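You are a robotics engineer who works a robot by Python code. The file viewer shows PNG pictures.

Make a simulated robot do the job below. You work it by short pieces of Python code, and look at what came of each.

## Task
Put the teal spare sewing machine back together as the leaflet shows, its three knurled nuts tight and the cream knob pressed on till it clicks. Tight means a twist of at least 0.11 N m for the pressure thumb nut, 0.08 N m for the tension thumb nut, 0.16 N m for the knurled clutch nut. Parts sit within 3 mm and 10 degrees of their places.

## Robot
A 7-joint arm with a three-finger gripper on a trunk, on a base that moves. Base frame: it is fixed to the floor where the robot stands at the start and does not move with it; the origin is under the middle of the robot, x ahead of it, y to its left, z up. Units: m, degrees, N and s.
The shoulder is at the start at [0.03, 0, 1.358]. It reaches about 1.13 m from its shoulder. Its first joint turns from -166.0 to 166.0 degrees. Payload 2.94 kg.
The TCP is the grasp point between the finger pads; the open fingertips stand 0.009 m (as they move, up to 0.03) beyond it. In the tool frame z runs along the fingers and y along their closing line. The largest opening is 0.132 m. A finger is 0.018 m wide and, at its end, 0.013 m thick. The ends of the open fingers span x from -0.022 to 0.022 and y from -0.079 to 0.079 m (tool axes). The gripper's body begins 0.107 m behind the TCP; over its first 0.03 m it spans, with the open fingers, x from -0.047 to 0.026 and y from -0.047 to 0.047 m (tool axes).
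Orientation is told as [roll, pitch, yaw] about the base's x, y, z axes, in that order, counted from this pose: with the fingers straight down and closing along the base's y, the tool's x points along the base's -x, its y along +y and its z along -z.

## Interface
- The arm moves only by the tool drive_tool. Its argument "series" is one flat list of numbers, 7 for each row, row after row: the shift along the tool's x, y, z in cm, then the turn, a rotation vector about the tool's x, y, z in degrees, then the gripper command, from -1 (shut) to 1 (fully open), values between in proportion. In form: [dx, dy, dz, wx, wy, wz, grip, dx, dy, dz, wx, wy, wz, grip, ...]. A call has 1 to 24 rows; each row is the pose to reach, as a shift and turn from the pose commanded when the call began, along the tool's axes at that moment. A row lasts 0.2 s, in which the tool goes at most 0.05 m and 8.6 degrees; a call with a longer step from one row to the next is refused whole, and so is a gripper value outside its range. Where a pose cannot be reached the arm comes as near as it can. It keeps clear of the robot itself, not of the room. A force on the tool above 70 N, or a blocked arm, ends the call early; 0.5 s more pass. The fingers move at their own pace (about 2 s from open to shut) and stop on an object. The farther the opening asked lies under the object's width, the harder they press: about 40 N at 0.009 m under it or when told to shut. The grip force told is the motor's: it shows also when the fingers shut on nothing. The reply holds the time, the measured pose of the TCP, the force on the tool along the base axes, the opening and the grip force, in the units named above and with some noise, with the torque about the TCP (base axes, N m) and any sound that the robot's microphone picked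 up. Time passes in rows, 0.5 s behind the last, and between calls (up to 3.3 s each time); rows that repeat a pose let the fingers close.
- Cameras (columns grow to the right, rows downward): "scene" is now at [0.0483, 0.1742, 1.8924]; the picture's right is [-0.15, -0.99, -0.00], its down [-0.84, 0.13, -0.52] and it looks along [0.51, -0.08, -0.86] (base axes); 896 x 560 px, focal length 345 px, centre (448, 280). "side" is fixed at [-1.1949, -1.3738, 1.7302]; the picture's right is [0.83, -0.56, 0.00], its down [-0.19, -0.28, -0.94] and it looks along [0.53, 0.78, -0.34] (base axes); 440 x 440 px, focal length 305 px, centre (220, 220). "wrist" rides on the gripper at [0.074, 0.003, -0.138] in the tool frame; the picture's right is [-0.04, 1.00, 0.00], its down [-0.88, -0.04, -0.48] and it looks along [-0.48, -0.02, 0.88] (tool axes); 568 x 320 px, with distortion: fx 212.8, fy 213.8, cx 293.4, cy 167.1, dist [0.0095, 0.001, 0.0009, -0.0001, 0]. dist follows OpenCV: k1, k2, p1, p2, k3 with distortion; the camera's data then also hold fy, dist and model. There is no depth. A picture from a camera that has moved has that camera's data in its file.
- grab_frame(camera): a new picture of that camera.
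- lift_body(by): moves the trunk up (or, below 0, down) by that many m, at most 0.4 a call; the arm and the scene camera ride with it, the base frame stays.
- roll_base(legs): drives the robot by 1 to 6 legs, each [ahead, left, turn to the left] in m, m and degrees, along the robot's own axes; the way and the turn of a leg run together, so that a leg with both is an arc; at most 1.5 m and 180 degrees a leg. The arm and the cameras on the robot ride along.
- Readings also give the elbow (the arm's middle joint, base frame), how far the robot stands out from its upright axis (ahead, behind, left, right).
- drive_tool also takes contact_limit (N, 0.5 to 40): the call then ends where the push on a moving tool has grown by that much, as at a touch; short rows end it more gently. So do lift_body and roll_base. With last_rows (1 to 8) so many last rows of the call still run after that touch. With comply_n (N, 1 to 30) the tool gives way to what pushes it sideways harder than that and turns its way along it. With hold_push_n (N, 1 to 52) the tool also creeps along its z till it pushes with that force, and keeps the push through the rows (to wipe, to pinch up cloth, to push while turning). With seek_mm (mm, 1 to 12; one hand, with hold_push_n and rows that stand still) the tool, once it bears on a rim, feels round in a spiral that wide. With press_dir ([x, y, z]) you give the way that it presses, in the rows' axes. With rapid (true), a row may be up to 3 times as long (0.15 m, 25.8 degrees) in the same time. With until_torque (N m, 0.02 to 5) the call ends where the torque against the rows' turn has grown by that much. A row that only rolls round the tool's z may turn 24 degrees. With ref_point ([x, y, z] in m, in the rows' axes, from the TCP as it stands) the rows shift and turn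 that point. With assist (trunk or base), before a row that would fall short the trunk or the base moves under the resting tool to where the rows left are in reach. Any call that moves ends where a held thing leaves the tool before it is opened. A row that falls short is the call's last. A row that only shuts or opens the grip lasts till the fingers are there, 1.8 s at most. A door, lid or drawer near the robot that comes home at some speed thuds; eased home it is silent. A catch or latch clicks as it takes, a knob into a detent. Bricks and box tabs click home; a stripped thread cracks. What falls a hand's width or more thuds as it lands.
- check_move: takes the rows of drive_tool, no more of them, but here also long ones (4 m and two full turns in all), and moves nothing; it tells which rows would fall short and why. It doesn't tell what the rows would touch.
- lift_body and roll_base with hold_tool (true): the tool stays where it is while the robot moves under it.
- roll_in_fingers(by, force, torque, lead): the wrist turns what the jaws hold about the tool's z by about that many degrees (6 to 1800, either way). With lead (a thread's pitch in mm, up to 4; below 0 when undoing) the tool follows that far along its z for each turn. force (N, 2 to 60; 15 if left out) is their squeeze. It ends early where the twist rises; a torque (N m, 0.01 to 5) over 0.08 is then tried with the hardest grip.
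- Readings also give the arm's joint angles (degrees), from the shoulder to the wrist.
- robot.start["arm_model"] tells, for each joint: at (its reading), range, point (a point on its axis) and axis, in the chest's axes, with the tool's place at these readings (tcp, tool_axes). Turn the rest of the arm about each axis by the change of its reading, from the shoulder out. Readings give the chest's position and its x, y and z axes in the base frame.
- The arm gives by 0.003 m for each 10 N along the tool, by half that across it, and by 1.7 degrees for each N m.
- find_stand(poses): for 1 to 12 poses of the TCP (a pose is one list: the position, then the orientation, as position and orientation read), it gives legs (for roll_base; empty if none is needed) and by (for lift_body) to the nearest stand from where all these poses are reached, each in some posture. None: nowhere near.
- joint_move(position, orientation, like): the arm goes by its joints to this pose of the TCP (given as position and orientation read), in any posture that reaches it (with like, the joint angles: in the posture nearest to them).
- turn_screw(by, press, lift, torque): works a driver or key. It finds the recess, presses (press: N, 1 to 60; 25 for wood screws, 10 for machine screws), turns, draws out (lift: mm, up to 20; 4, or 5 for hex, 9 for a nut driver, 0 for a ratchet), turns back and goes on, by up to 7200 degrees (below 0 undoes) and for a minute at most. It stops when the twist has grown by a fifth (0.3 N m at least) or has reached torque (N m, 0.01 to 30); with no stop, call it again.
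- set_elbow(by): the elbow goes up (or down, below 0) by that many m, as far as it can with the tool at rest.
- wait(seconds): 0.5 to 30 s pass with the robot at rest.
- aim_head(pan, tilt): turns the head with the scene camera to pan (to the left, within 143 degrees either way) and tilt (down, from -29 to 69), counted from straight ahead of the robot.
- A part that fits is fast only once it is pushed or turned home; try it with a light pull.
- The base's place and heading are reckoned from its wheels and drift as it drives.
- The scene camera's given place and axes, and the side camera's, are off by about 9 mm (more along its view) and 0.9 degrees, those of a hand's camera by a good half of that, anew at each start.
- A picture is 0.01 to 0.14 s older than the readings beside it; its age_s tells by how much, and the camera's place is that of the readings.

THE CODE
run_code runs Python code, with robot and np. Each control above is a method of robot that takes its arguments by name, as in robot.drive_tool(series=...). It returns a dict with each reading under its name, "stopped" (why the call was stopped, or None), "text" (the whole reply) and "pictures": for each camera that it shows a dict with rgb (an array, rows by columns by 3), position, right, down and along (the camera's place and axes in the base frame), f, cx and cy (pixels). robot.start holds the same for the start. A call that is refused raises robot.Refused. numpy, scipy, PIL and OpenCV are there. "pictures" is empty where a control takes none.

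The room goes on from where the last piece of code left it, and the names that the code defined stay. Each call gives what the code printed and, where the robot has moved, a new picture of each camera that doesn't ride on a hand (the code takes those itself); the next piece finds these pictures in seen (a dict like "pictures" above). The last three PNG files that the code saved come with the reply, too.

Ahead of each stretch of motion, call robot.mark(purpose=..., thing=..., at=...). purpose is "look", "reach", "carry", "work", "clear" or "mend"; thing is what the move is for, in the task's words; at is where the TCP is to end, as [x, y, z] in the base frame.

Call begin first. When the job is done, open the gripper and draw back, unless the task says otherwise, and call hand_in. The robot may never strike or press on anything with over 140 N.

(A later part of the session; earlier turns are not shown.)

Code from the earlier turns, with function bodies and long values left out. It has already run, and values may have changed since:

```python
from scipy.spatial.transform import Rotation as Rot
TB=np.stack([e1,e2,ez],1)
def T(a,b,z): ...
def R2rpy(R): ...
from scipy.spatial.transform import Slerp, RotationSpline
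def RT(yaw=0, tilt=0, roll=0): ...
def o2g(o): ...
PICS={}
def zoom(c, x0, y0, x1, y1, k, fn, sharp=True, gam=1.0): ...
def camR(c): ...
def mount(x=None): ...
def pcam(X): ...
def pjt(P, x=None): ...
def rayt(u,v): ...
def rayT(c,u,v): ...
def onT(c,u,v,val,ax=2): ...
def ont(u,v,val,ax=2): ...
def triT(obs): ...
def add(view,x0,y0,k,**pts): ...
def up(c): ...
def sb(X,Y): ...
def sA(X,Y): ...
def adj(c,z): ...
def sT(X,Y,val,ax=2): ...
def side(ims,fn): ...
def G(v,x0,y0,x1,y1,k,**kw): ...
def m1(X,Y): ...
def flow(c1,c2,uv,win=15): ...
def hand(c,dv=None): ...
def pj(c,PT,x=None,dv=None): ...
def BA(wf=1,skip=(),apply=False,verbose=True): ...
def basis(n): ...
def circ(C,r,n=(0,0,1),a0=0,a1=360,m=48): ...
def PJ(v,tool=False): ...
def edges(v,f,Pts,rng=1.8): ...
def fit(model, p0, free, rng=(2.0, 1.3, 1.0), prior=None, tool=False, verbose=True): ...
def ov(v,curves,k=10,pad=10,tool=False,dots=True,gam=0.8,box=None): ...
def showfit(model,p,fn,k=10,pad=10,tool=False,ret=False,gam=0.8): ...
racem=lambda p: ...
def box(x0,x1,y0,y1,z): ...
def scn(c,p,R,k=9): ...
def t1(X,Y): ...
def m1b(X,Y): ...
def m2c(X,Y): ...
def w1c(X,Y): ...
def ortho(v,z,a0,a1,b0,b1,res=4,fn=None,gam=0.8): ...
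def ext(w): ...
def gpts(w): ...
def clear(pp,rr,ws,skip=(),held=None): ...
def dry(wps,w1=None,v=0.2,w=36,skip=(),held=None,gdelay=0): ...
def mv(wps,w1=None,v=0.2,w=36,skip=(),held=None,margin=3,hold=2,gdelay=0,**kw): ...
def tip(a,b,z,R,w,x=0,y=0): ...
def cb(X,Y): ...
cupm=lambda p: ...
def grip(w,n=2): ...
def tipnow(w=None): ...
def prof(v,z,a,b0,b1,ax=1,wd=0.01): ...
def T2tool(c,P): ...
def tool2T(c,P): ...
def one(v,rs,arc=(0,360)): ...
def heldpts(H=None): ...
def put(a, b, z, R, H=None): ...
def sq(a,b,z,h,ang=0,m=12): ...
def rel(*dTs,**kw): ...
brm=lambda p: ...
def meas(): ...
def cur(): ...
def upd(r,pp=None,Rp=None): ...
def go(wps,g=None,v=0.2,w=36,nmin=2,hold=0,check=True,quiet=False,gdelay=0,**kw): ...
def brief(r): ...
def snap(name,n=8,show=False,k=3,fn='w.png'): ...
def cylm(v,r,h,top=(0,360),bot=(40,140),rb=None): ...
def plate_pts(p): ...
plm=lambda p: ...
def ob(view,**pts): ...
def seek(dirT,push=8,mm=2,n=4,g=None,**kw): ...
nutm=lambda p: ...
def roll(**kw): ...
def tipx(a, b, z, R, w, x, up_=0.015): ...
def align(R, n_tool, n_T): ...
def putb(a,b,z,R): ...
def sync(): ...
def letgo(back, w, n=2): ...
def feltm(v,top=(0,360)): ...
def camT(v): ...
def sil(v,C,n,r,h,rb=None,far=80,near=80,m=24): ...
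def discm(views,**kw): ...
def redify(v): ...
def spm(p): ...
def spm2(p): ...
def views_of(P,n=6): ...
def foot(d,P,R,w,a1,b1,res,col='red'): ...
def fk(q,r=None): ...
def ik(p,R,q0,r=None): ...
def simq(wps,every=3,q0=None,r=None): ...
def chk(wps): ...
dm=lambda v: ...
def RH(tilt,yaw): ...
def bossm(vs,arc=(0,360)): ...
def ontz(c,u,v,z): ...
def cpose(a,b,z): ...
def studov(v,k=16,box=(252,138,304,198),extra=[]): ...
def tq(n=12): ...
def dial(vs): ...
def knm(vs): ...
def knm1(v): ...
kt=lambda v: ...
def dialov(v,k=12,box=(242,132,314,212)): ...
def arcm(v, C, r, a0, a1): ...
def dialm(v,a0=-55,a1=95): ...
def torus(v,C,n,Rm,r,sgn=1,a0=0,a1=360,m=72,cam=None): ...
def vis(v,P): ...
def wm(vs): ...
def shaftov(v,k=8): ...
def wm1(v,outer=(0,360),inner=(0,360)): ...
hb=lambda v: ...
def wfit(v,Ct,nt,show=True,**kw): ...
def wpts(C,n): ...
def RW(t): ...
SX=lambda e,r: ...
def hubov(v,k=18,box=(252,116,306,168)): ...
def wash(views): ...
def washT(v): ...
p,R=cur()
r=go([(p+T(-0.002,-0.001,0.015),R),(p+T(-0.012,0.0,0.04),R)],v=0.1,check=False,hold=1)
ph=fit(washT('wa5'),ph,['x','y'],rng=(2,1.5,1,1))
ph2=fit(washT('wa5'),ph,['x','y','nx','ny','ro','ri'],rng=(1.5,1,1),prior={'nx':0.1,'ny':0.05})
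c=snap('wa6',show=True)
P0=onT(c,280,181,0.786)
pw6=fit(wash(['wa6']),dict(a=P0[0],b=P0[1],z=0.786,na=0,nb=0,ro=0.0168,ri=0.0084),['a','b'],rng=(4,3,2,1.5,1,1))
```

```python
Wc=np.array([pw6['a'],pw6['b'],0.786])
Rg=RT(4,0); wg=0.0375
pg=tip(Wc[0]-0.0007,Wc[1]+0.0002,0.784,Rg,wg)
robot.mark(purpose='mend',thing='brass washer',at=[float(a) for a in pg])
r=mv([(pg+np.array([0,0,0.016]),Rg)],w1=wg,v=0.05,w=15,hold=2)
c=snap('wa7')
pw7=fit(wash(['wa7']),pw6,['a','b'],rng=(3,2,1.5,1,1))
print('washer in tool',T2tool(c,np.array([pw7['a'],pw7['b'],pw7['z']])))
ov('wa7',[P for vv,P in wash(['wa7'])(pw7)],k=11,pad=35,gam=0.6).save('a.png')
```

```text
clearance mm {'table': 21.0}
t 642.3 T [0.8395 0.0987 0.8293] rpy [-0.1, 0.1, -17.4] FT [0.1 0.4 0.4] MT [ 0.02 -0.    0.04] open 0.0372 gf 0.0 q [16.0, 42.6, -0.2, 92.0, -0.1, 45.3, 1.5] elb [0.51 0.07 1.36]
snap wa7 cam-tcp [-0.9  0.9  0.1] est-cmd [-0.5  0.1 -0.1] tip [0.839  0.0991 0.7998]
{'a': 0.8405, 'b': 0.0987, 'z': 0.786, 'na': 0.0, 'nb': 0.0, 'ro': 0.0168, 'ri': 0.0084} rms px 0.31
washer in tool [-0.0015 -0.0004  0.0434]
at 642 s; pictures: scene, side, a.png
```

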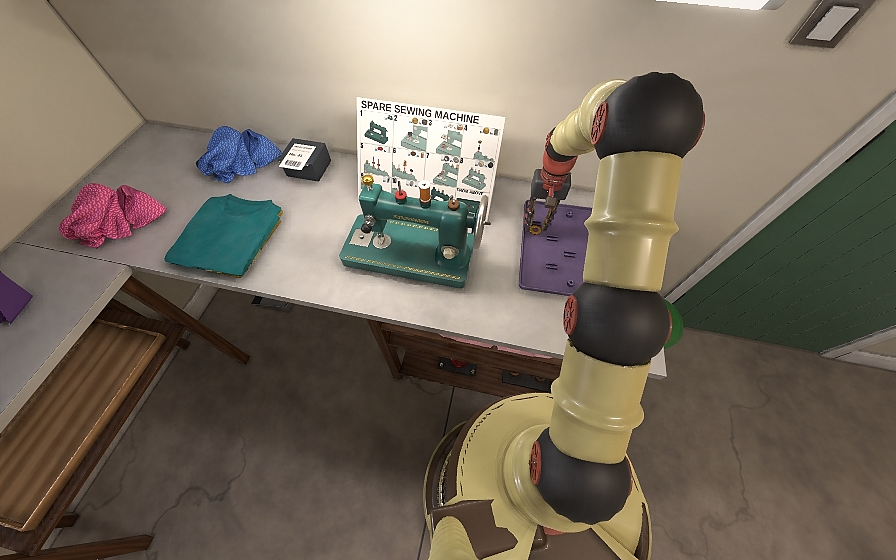

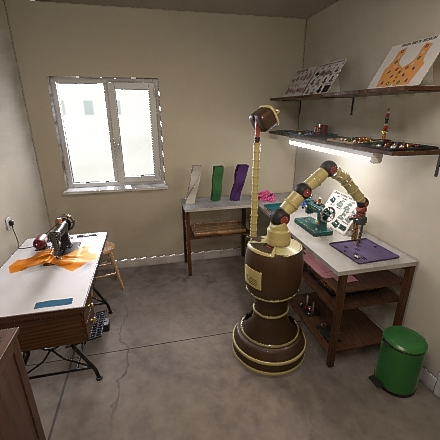

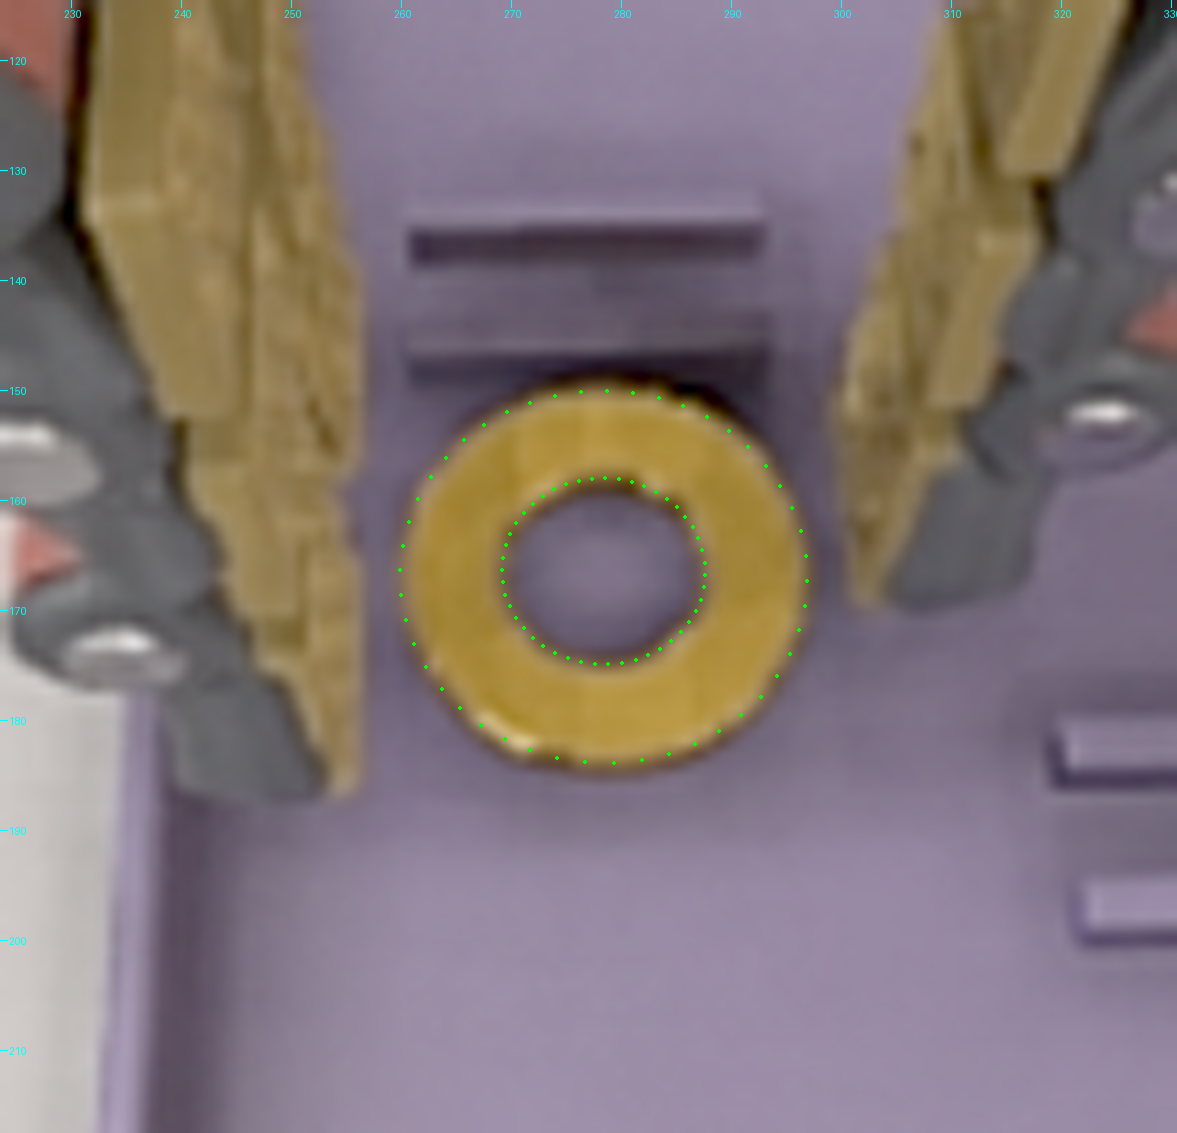

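```python
r=rel((0,0.0003,-0.018),v=0.015,contact_limit=2)
c=snap('wa8')
pw8=fit(wash(['wa8']),pw7,['a','b'],rng=(3,2,1.5,1,1))
print('washer in tool',T2tool(c,np.array([pw8['a'],pw8['b'],pw8['z']])))
ov('wa8',[P for vv,P in wash(['wa8'])(pw8)],k=11,pad=35,gam=0.6).save('a.png')
```

```text
t 644.6 T [0.839  0.0991 0.8142] rpy [-0.2, 0.0, -17.4] FT [ 1.3 -0.3  0.4] MT [-0.03  0.01 -0.02] open 0.0366 gf 0.0 q [16.0, 43.6, 0.5, 91.8, -0.1, 43.8, 1.5] elb [0.52 0.07 1.35]
   >> stopped in row 8: the force on the tool changed by as much as was asked; the commanded pose now lies on the row's line, as far along as the tool got
snap wa8 cam-tcp [-0.7 -0.7  0.5] est-cmd [-0.3 -0.4  0.2] tip [0.8386 0.0987 0.7848]
{'a': 0.8404, 'b': 0.0987, 'z': 0.786, 'na': 0.0, 'nb': 0.0, 'ro': 0.0168, 'ri': 0.0084} rms px 0.36
washer in tool [-0.0018 -0.0001  0.0284]
at 645 s; pictures: scene, side, a.png
```

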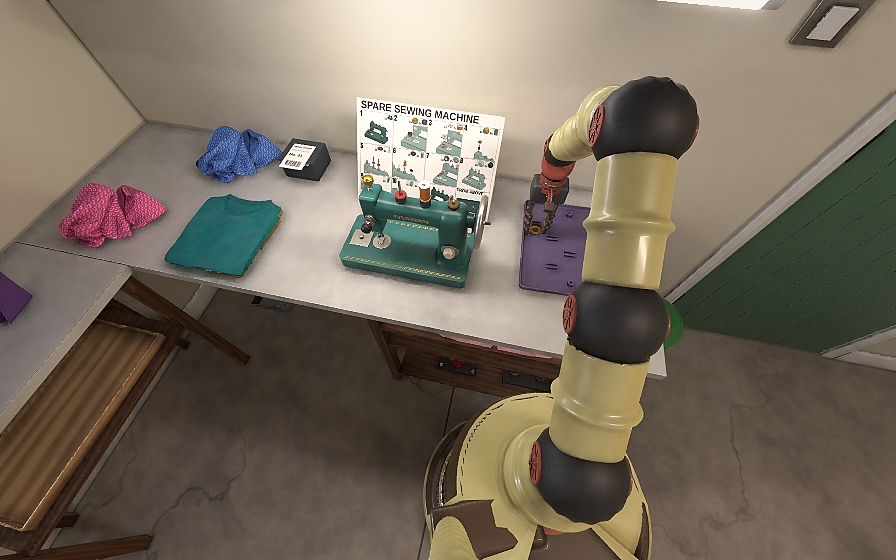

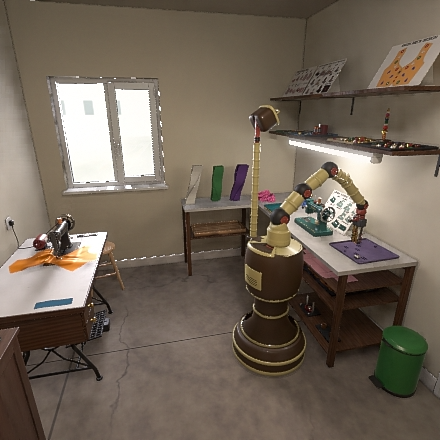

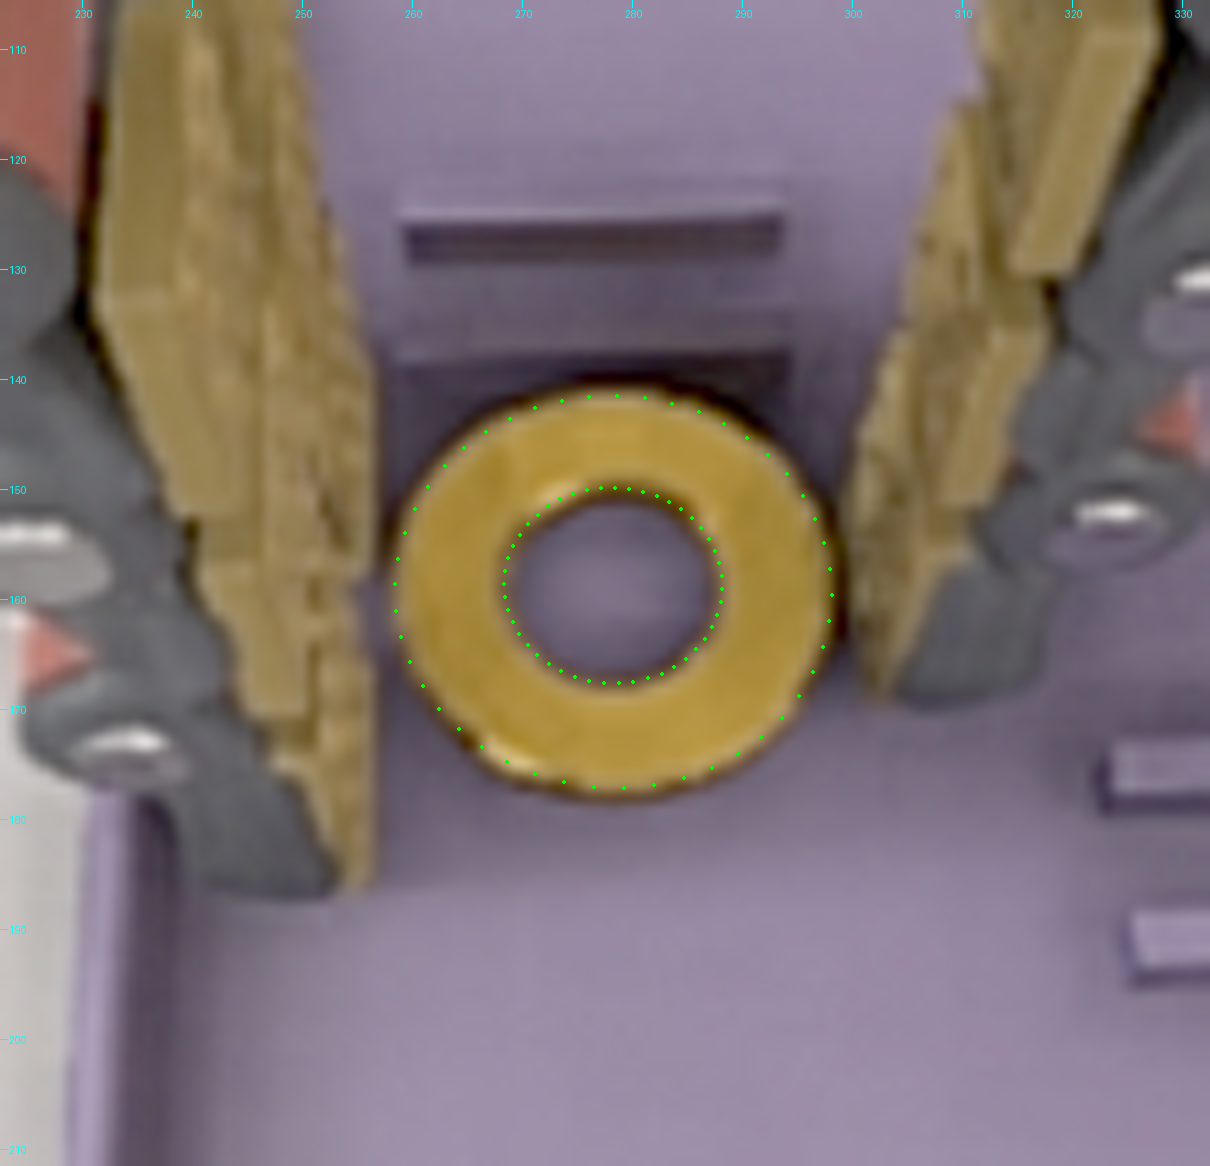

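```python
p,R=cur()
r=go([(p+T(0.0002,0.0018,-0.0007),R)],g=o2g(0.0277),v=0.01,check=False,hold=4)
c=snap('wa9')
ph=dict(x=-0.0007,y=0.0003,z=0.027,nx=0.0,ny=0.0,ro=0.0168,ri=0.0086)
ph=fit(washT('wa9'),ph,['x','y'],rng=(3,2,1.5,1,1))
ov('wa9',[P for vv,P in washT('wa9')(ph)],k=11,pad=35,gam=0.6).save('a.png')
```

```text
t 646.5 T [0.8395 0.1    0.8142] rpy [-0.1, 0.1, -17.4] FT [-0.3 -1.2  2.3] MT [-0.01 -0.05 -0.01] open 0.0333 gf 18.6 q [15.9, 43.8, 0.5, 91.5, 0.0, 44.0, 1.5] elb [0.52 0.07 1.35]
snap wa9 cam-tcp [ 1.1  0.1 -0.6] est-cmd [ 0.9 -0.3 -0.1] tip [0.84   0.1    0.7841]
{'x': -0.0005, 'y': 0.0004, 'z': 0.027, 'nx': 0.0, 'ny': 0.0, 'ro': 0.0168, 'ri': 0.0086} rms px 0.33
at 647 s; pictures: scene, side, a.png
```

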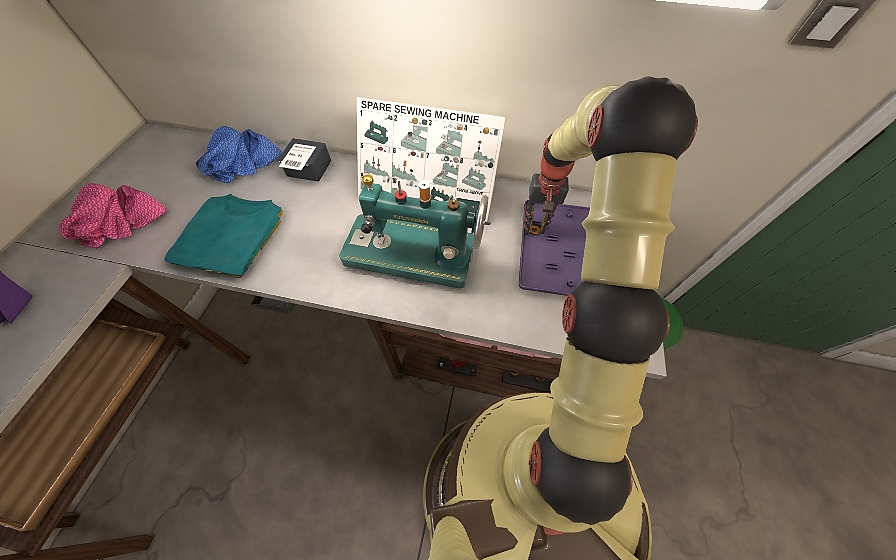

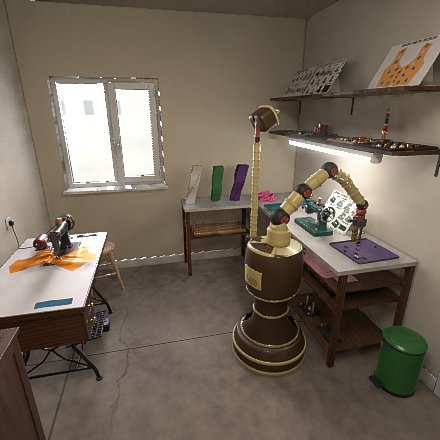

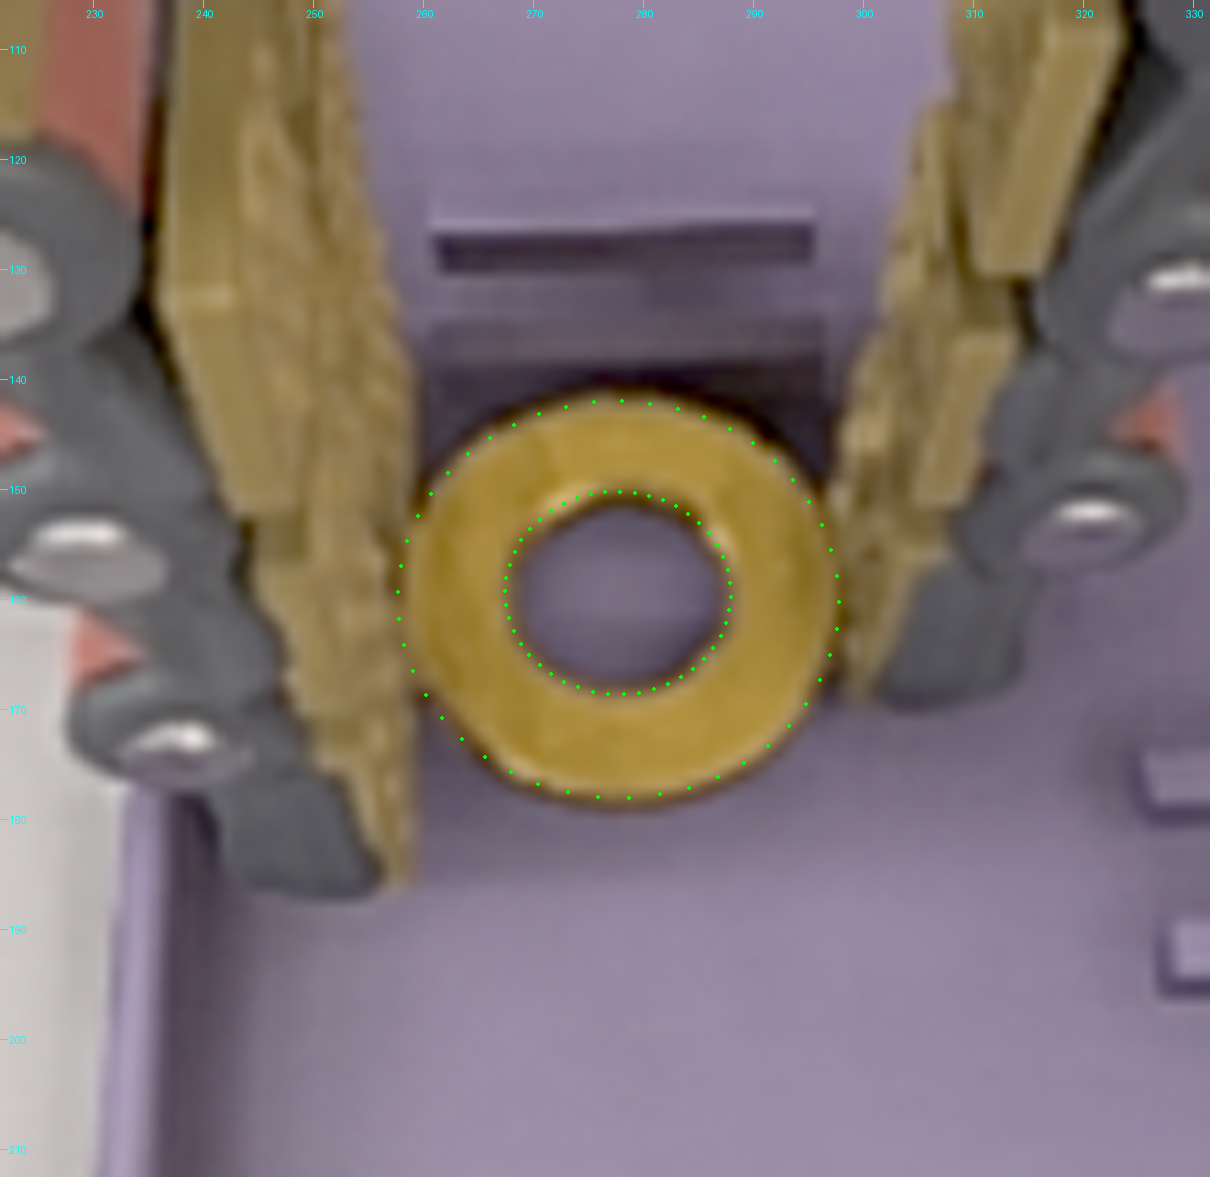

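```python
robot.mark(purpose='carry',thing='brass washer',at=[float(a) for a in T(0.6725,0.222,0.9697)])
r=rel((-0.001,-0.001,0.016),v=0.03,hold=3)
c=snap('wa10')
ph=fit(washT('wa10'),ph,['x','y'],rng=(2,1.5,1,1))
ph2=fit(washT('wa10'),ph,['x','y','nx','ny','ro','ri'],rng=(1.5,1,1),prior={'nx':0.1,'ny':0.05})
side([ov('wa10',[P for vv,P in washT('wa10')(ph)],k=12,pad=18,gam=0.6),ov('wa10',[P for vv,P in washT('wa10')(ph2)],k=12,pad=18,gam=0.6)],'a.png')
```

```text
t 648.0 T [0.8394 0.1    0.8302] rpy [-0.1, 0.2, -17.4] FT [-0.2 -0.2 -0.5] MT [-0.    0.01 -0.03] open 0.0333 gf 18.7 q [16.0, 42.5, 0.1, 91.7, 0.0, 45.5, 1.5] elb [0.51 0.07 1.36]
snap wa10 cam-tcp [-0.7 -0.8 -0.9] est-cmd [-0.2  0.1 -0.3] tip [0.8389 0.0996 0.8   ]
{'x': -0.0005, 'y': 0.0004, 'z': 0.027, 'nx': 0.0, 'ny': 0.0, 'ro': 0.0168, 'ri': 0.0086} rms px 0.35
{'x': -0.0004, 'y': 0.0004, 'z': 0.027, 'nx': 0.0542, 'ny': 0.0035, 'ro': 0.0165, 'ri': 0.0083} rms px 0.33
at 648 s; pictures: scene, side, a.png
```

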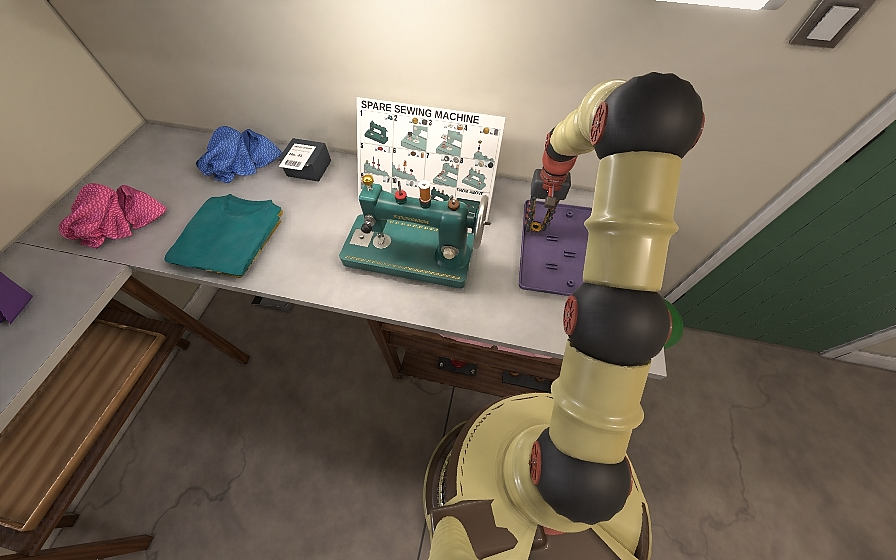

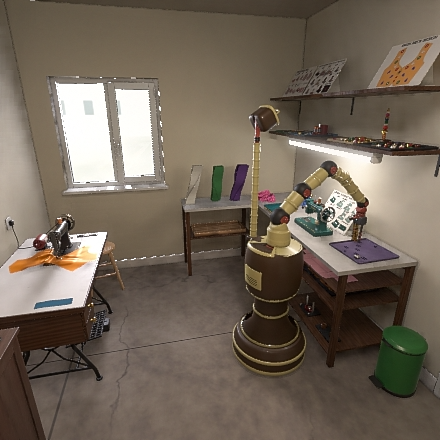

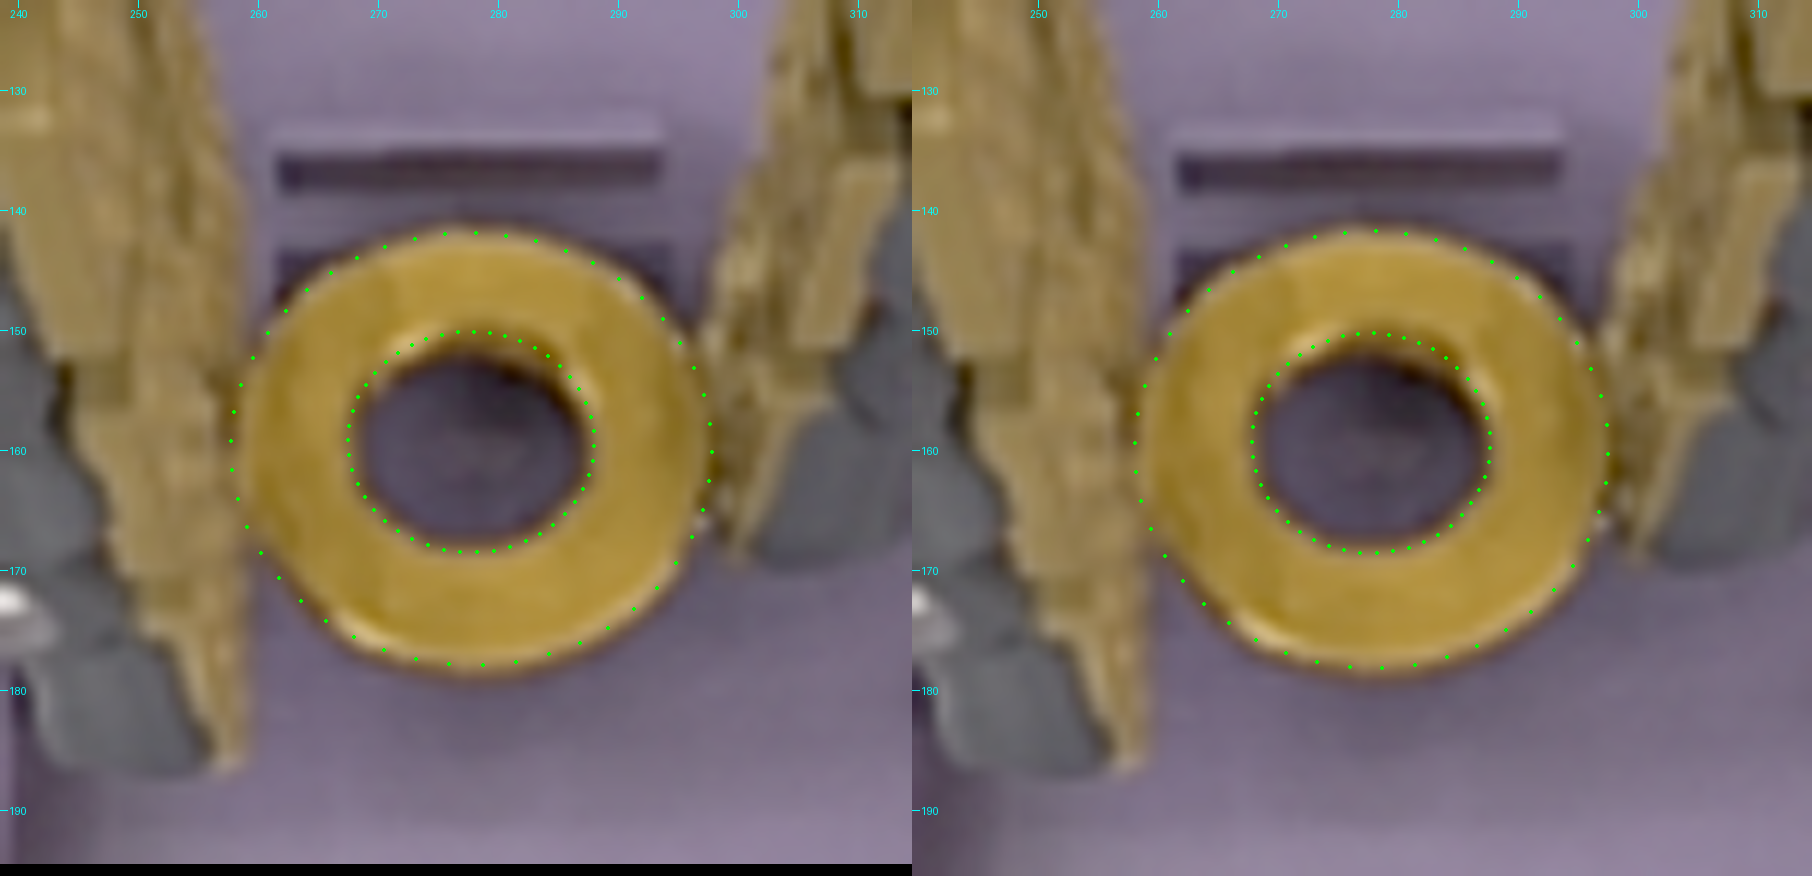

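```python
HELD=dict(c=np.array([-0.0005,0.0004,0.027]),n=np.array([0,0,-1.]),h=0.003,r=0.017,b=np.array([-0.0005,0.0004,0.030]))
Rw=RT(90.3,90,90)
pre=putb(0.6728,0.222,0.9697,Rw)
Rm_=Slerp([0,1],Rot.from_matrix([RT(4,0),RW(72)]))(0.3).as_matrix()
wps=[(T(0.80,0.105,0.895),Rm_),(T(0.70,0.145,0.958),RW(72)),(pre,Rw)]
r=mv(wps,v=0.16,held=heldpts())
c=snap('wa11',show=True)
ph=fit(washT('wa11'),ph,['x','y'],rng=(2,1.5,1,1))
ov('wa11',[P for vv,P in washT('wa11')(ph)]+[circ([0.6728,0.2305,0.9697],0.0035,[0,1,0],m=16),circ([0.6728,0.2443,0.9697],0.007,[0,1,0],m=24)],k=16,pad=12,gam=0.6).save('a.png')
```

```text
clearance mm {'shaft': 10.1, 'wheel': 24.4}
t 651.7 T [0.6717 0.1914 0.969 ] rpy [89.9, 0.1, -21.2] FT [-0.1 -0.1 -0.4] MT [ 0.    0.   -0.03] open 0.0333 gf 19.1 q [34.5, 36.3, 14.2, 110.9, 77.4, 94.1, -72.1] elb [ 0.5  -0.04  1.35]
snap wa11 cam-tcp [-0.8  0.5  0.6] est-cmd [-0.8 -0.1  0.1] tip [0.6712 0.2214 0.9692]
{'x': -0.0001, 'y': -0.0, 'z': 0.027, 'nx': 0.0, 'ny': 0.0, 'ro': 0.0168, 'ri': 0.0086} rms px 0.42
at 652 s; pictures: scene, side, w.png, a.png
```

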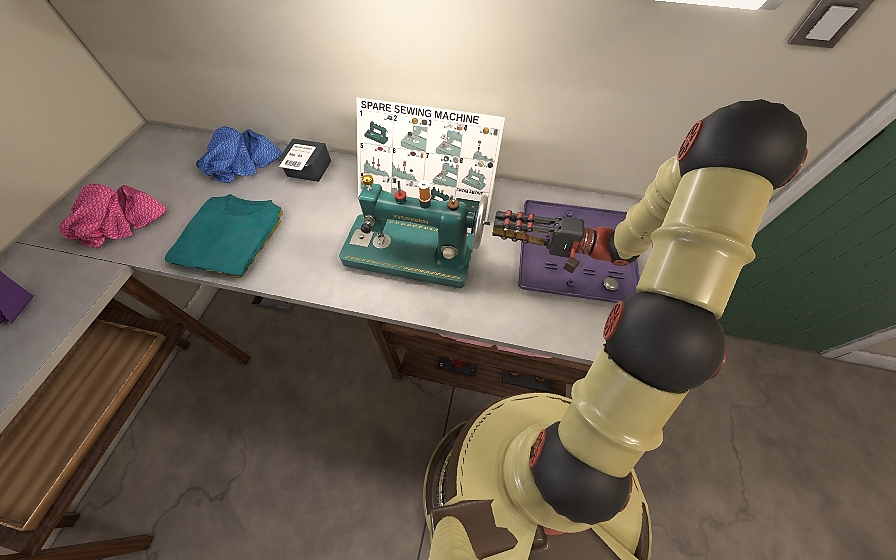

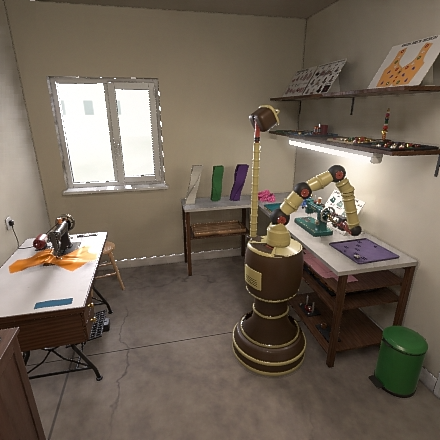

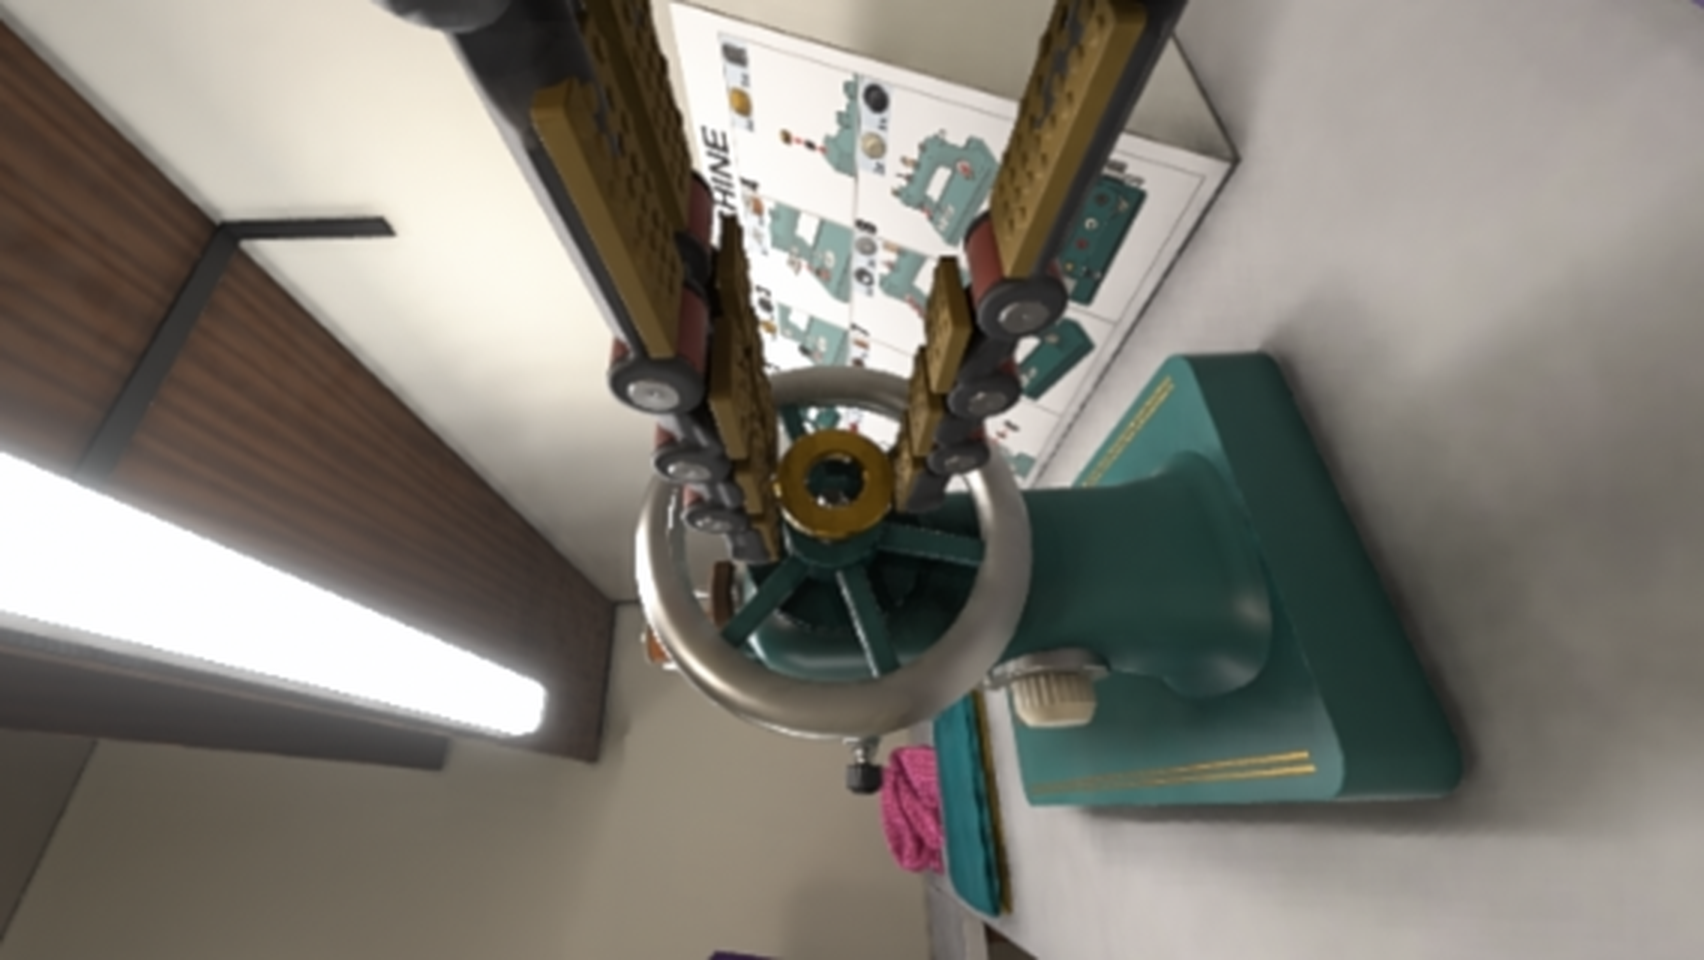

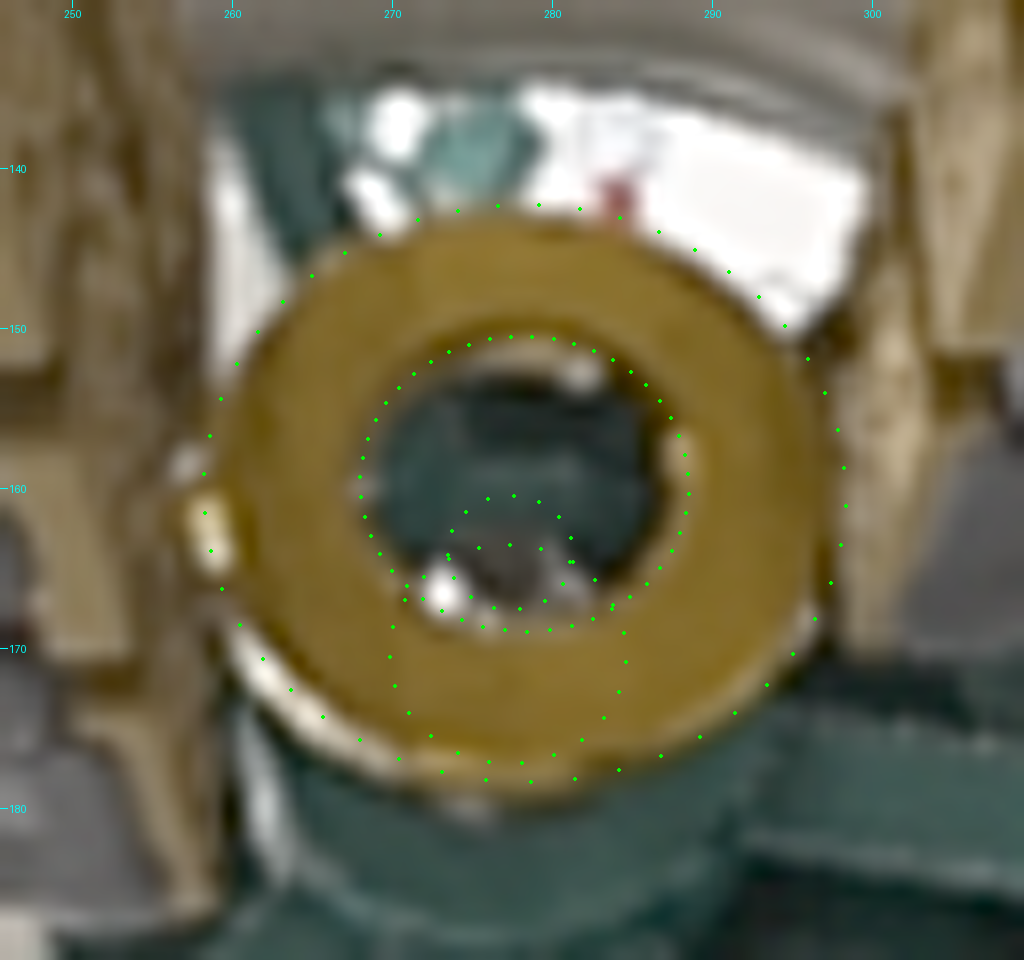

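```python
def wfit2(v,show=True):
    c=PICS[v]; nT=np.array([0.0228,-0.9997,-0.0036])
    def m(p):
        C=np.array([p['a'],p['b'],p['z']]); out=[]
        for s in (1,-1):
            P=torus(v,C,nT,0.0564,0.0079,s,m=120); uv=pj(c,P)
            ok=(uv[:,1]>192)|((uv[:,1]>172)&(uv[:,0]>315))|((uv[:,1]<145)&(uv[:,0]>262)&(uv[:,0]<298))
            idx=np.where(MK[s] if s in MK else ok)[0]; MK.setdefault(s,ok)
            for seg in np.split(idx,np.where(np.diff(idx)>1)[0]+1):
                if len(seg)>2: out.append((v,P[seg]))
        return out
    MK={}
    p=fit(m,dict(a=0.6728,b=0.2543,z=0.9697),['a','b','z'],rng=(3,2,1.3,1,1))
    if show: ov(v,[P for _,P in m(p)],k=7,pad=10).save('b.png')
    return np.array([p['a'],p['b'],p['z']])
Cwh=wfit2('wa11'); c=PICS['wa11']
print(Cwh,T2tool(c,Cwh),tool2T(c,HELD['b']),hand(c)[1][:,2]@TB)
# the same fit for the earlier open-hand picture, and the shaft's offset from the rim's centre there
C10=wfit2('h10',show=False); print(C10)
def shaftm(v):
    return lambda p:[(v,circ([p['a'],0.2443,p['z']],p['r1'],[0,1,0]))]
side([ov('h10',[circ(C10+[0,0.2305-C10[1],0],0.0035,[0,1,0],m=16),circ(C10+[0,0.2443-C10[1],0],0.0068,[0,1,0],m=24),circ(C10+[0,0.2488-C10[1],0],0.0079,[0,1,0],m=24)],k=24,pad=6,gam=0.6),G('h10',262,143,294,177,24,gam=0.6)],'a.png')
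```

```text
{'a': 0.6719, 'b': 0.2541, 'z': 0.9699} rms px 0.33
[0.6719 0.2541 0.9699] [-0.0009  0.0007  0.0625] [0.6717 0.2216 0.9696] [-0.0035  1.     -0.0021]
{'a': 0.6738, 'b': 0.2542, 'z': 0.9699} rms px 0.37
[0.6738 0.2542 0.9699]
at 652 s; pictures: b.png, a.png
```

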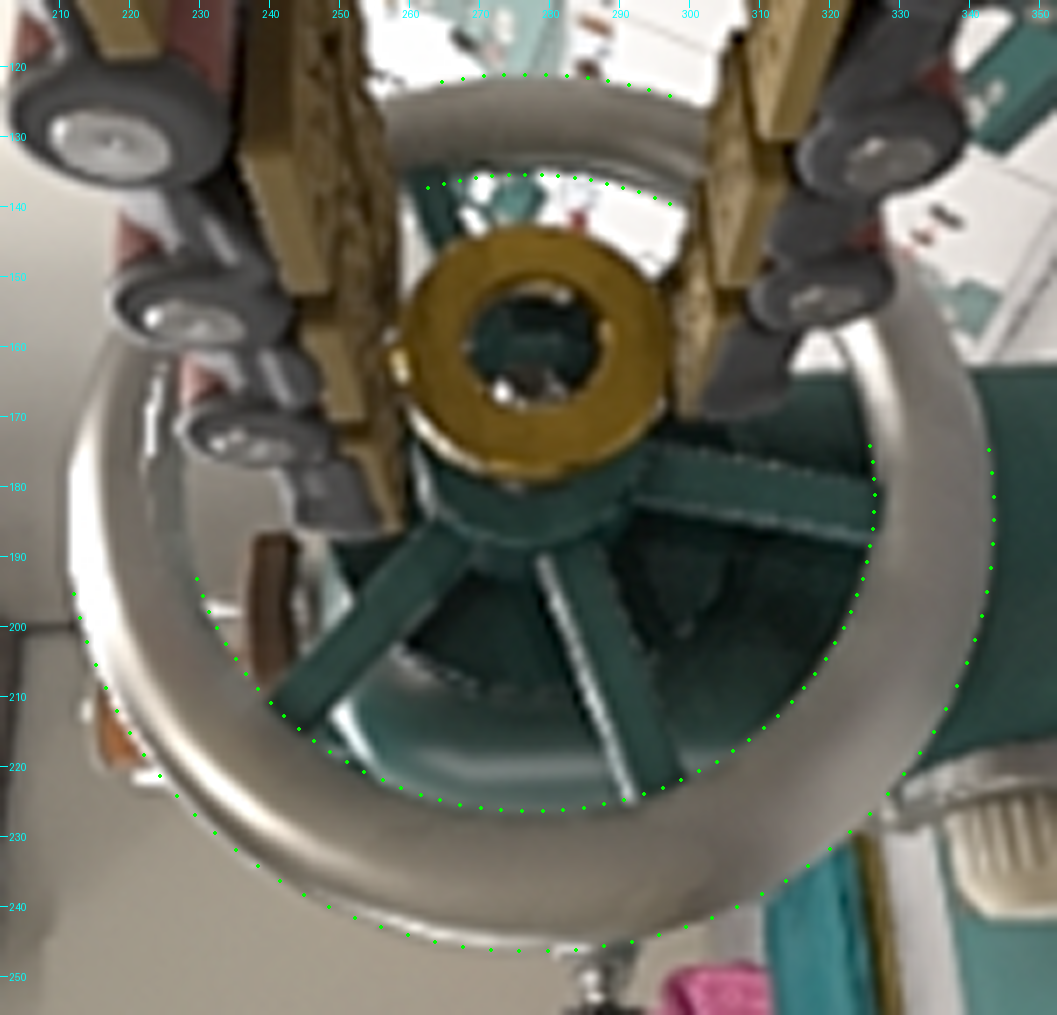

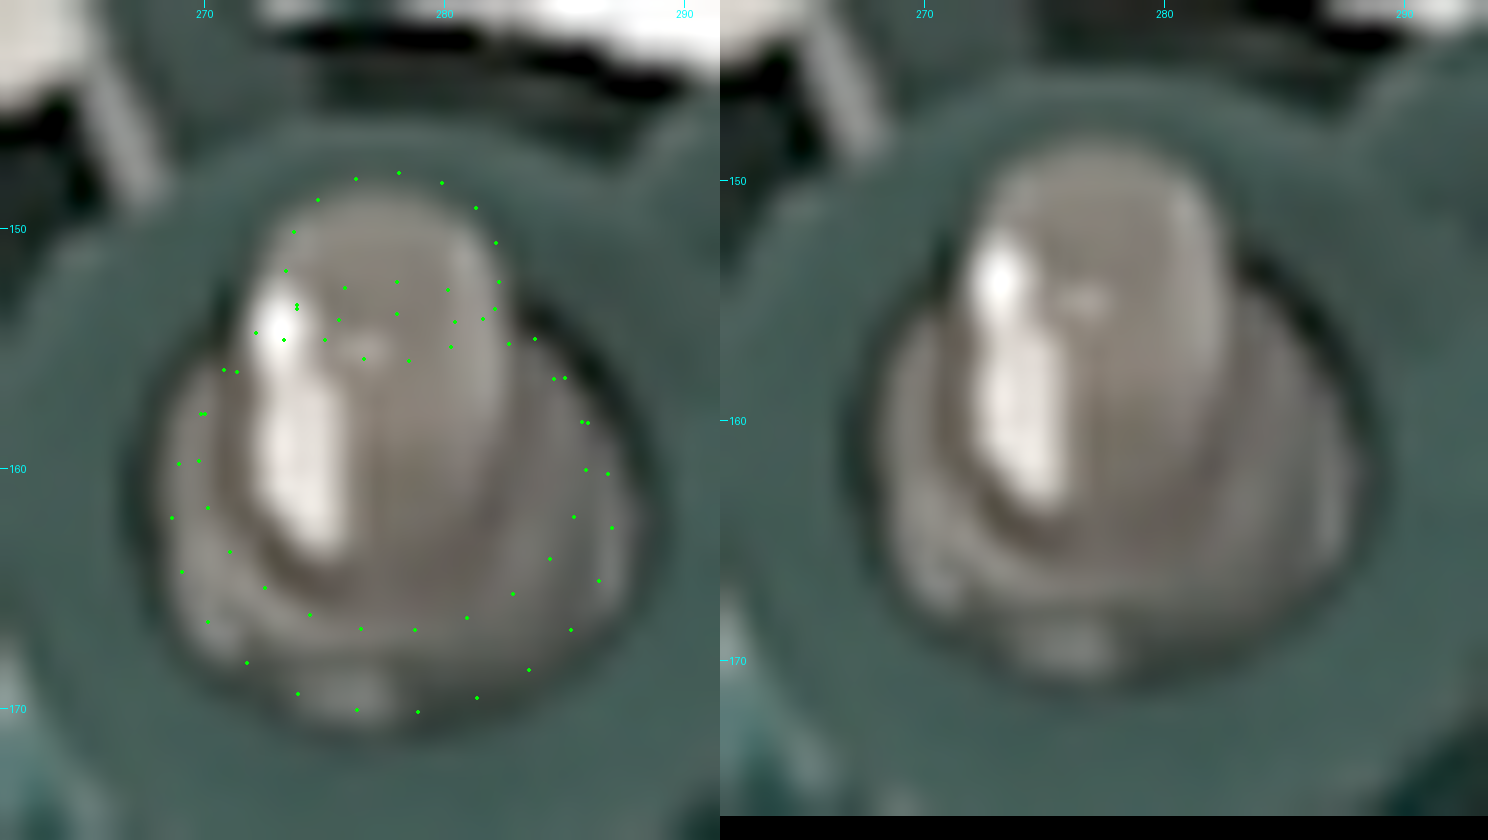

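```python
r=rel((0.0,0.0185,0.0006),v=0.022,contact_limit=3)
c=snap('wa12')
Cwh=wfit2('wa12',show=False)
ph=fit(washT('wa12'),ph,['x','y'],rng=(2,1.5,1,1))
b=tool2T(c,HELD['b']); print(Cwh,b,'shaft - washer mm',((Cwh+[-0.0002,0,0.00035]-b)*1e3).round(1))
side([ov('wa12',[P for vv,P in washT('wa12')(ph)],k=18,pad=5,gam=0.6),G('wa12',253,137,303,183,18,gam=0.6)],'a.png')
```

```text
t 653.1 T [0.6719 0.2105 0.9692] rpy [89.9, 0.1, -21.2] FT [-0.3  0.4 -0.1] MT [-0.03  0.02 -0.04] open 0.0333 gf 19.0 q [32.3, 35.9, 14.5, 111.3, 79.4, 93.4, -72.2] elb [ 0.5  -0.03  1.35]
snap wa12 cam-tcp [ 0.5 -0.3 -0.2] est-cmd [ 0.6  0.  -0.4] tip [0.6722 0.2401 0.969 ]
{'a': 0.6728, 'b': 0.2538, 'z': 0.9695} rms px 0.35
{'x': -0.0, 'y': 0.0002, 'z': 0.027, 'nx': 0.0, 'ny': 0.0, 'ro': 0.0168, 'ri': 0.0086} rms px 0.4
[0.6728 0.2538 0.9695] [0.6727 0.2403 0.9694] shaft - washer mm [-0.  13.5  0.4]
at 653 s; pictures: scene, side, a.png
```

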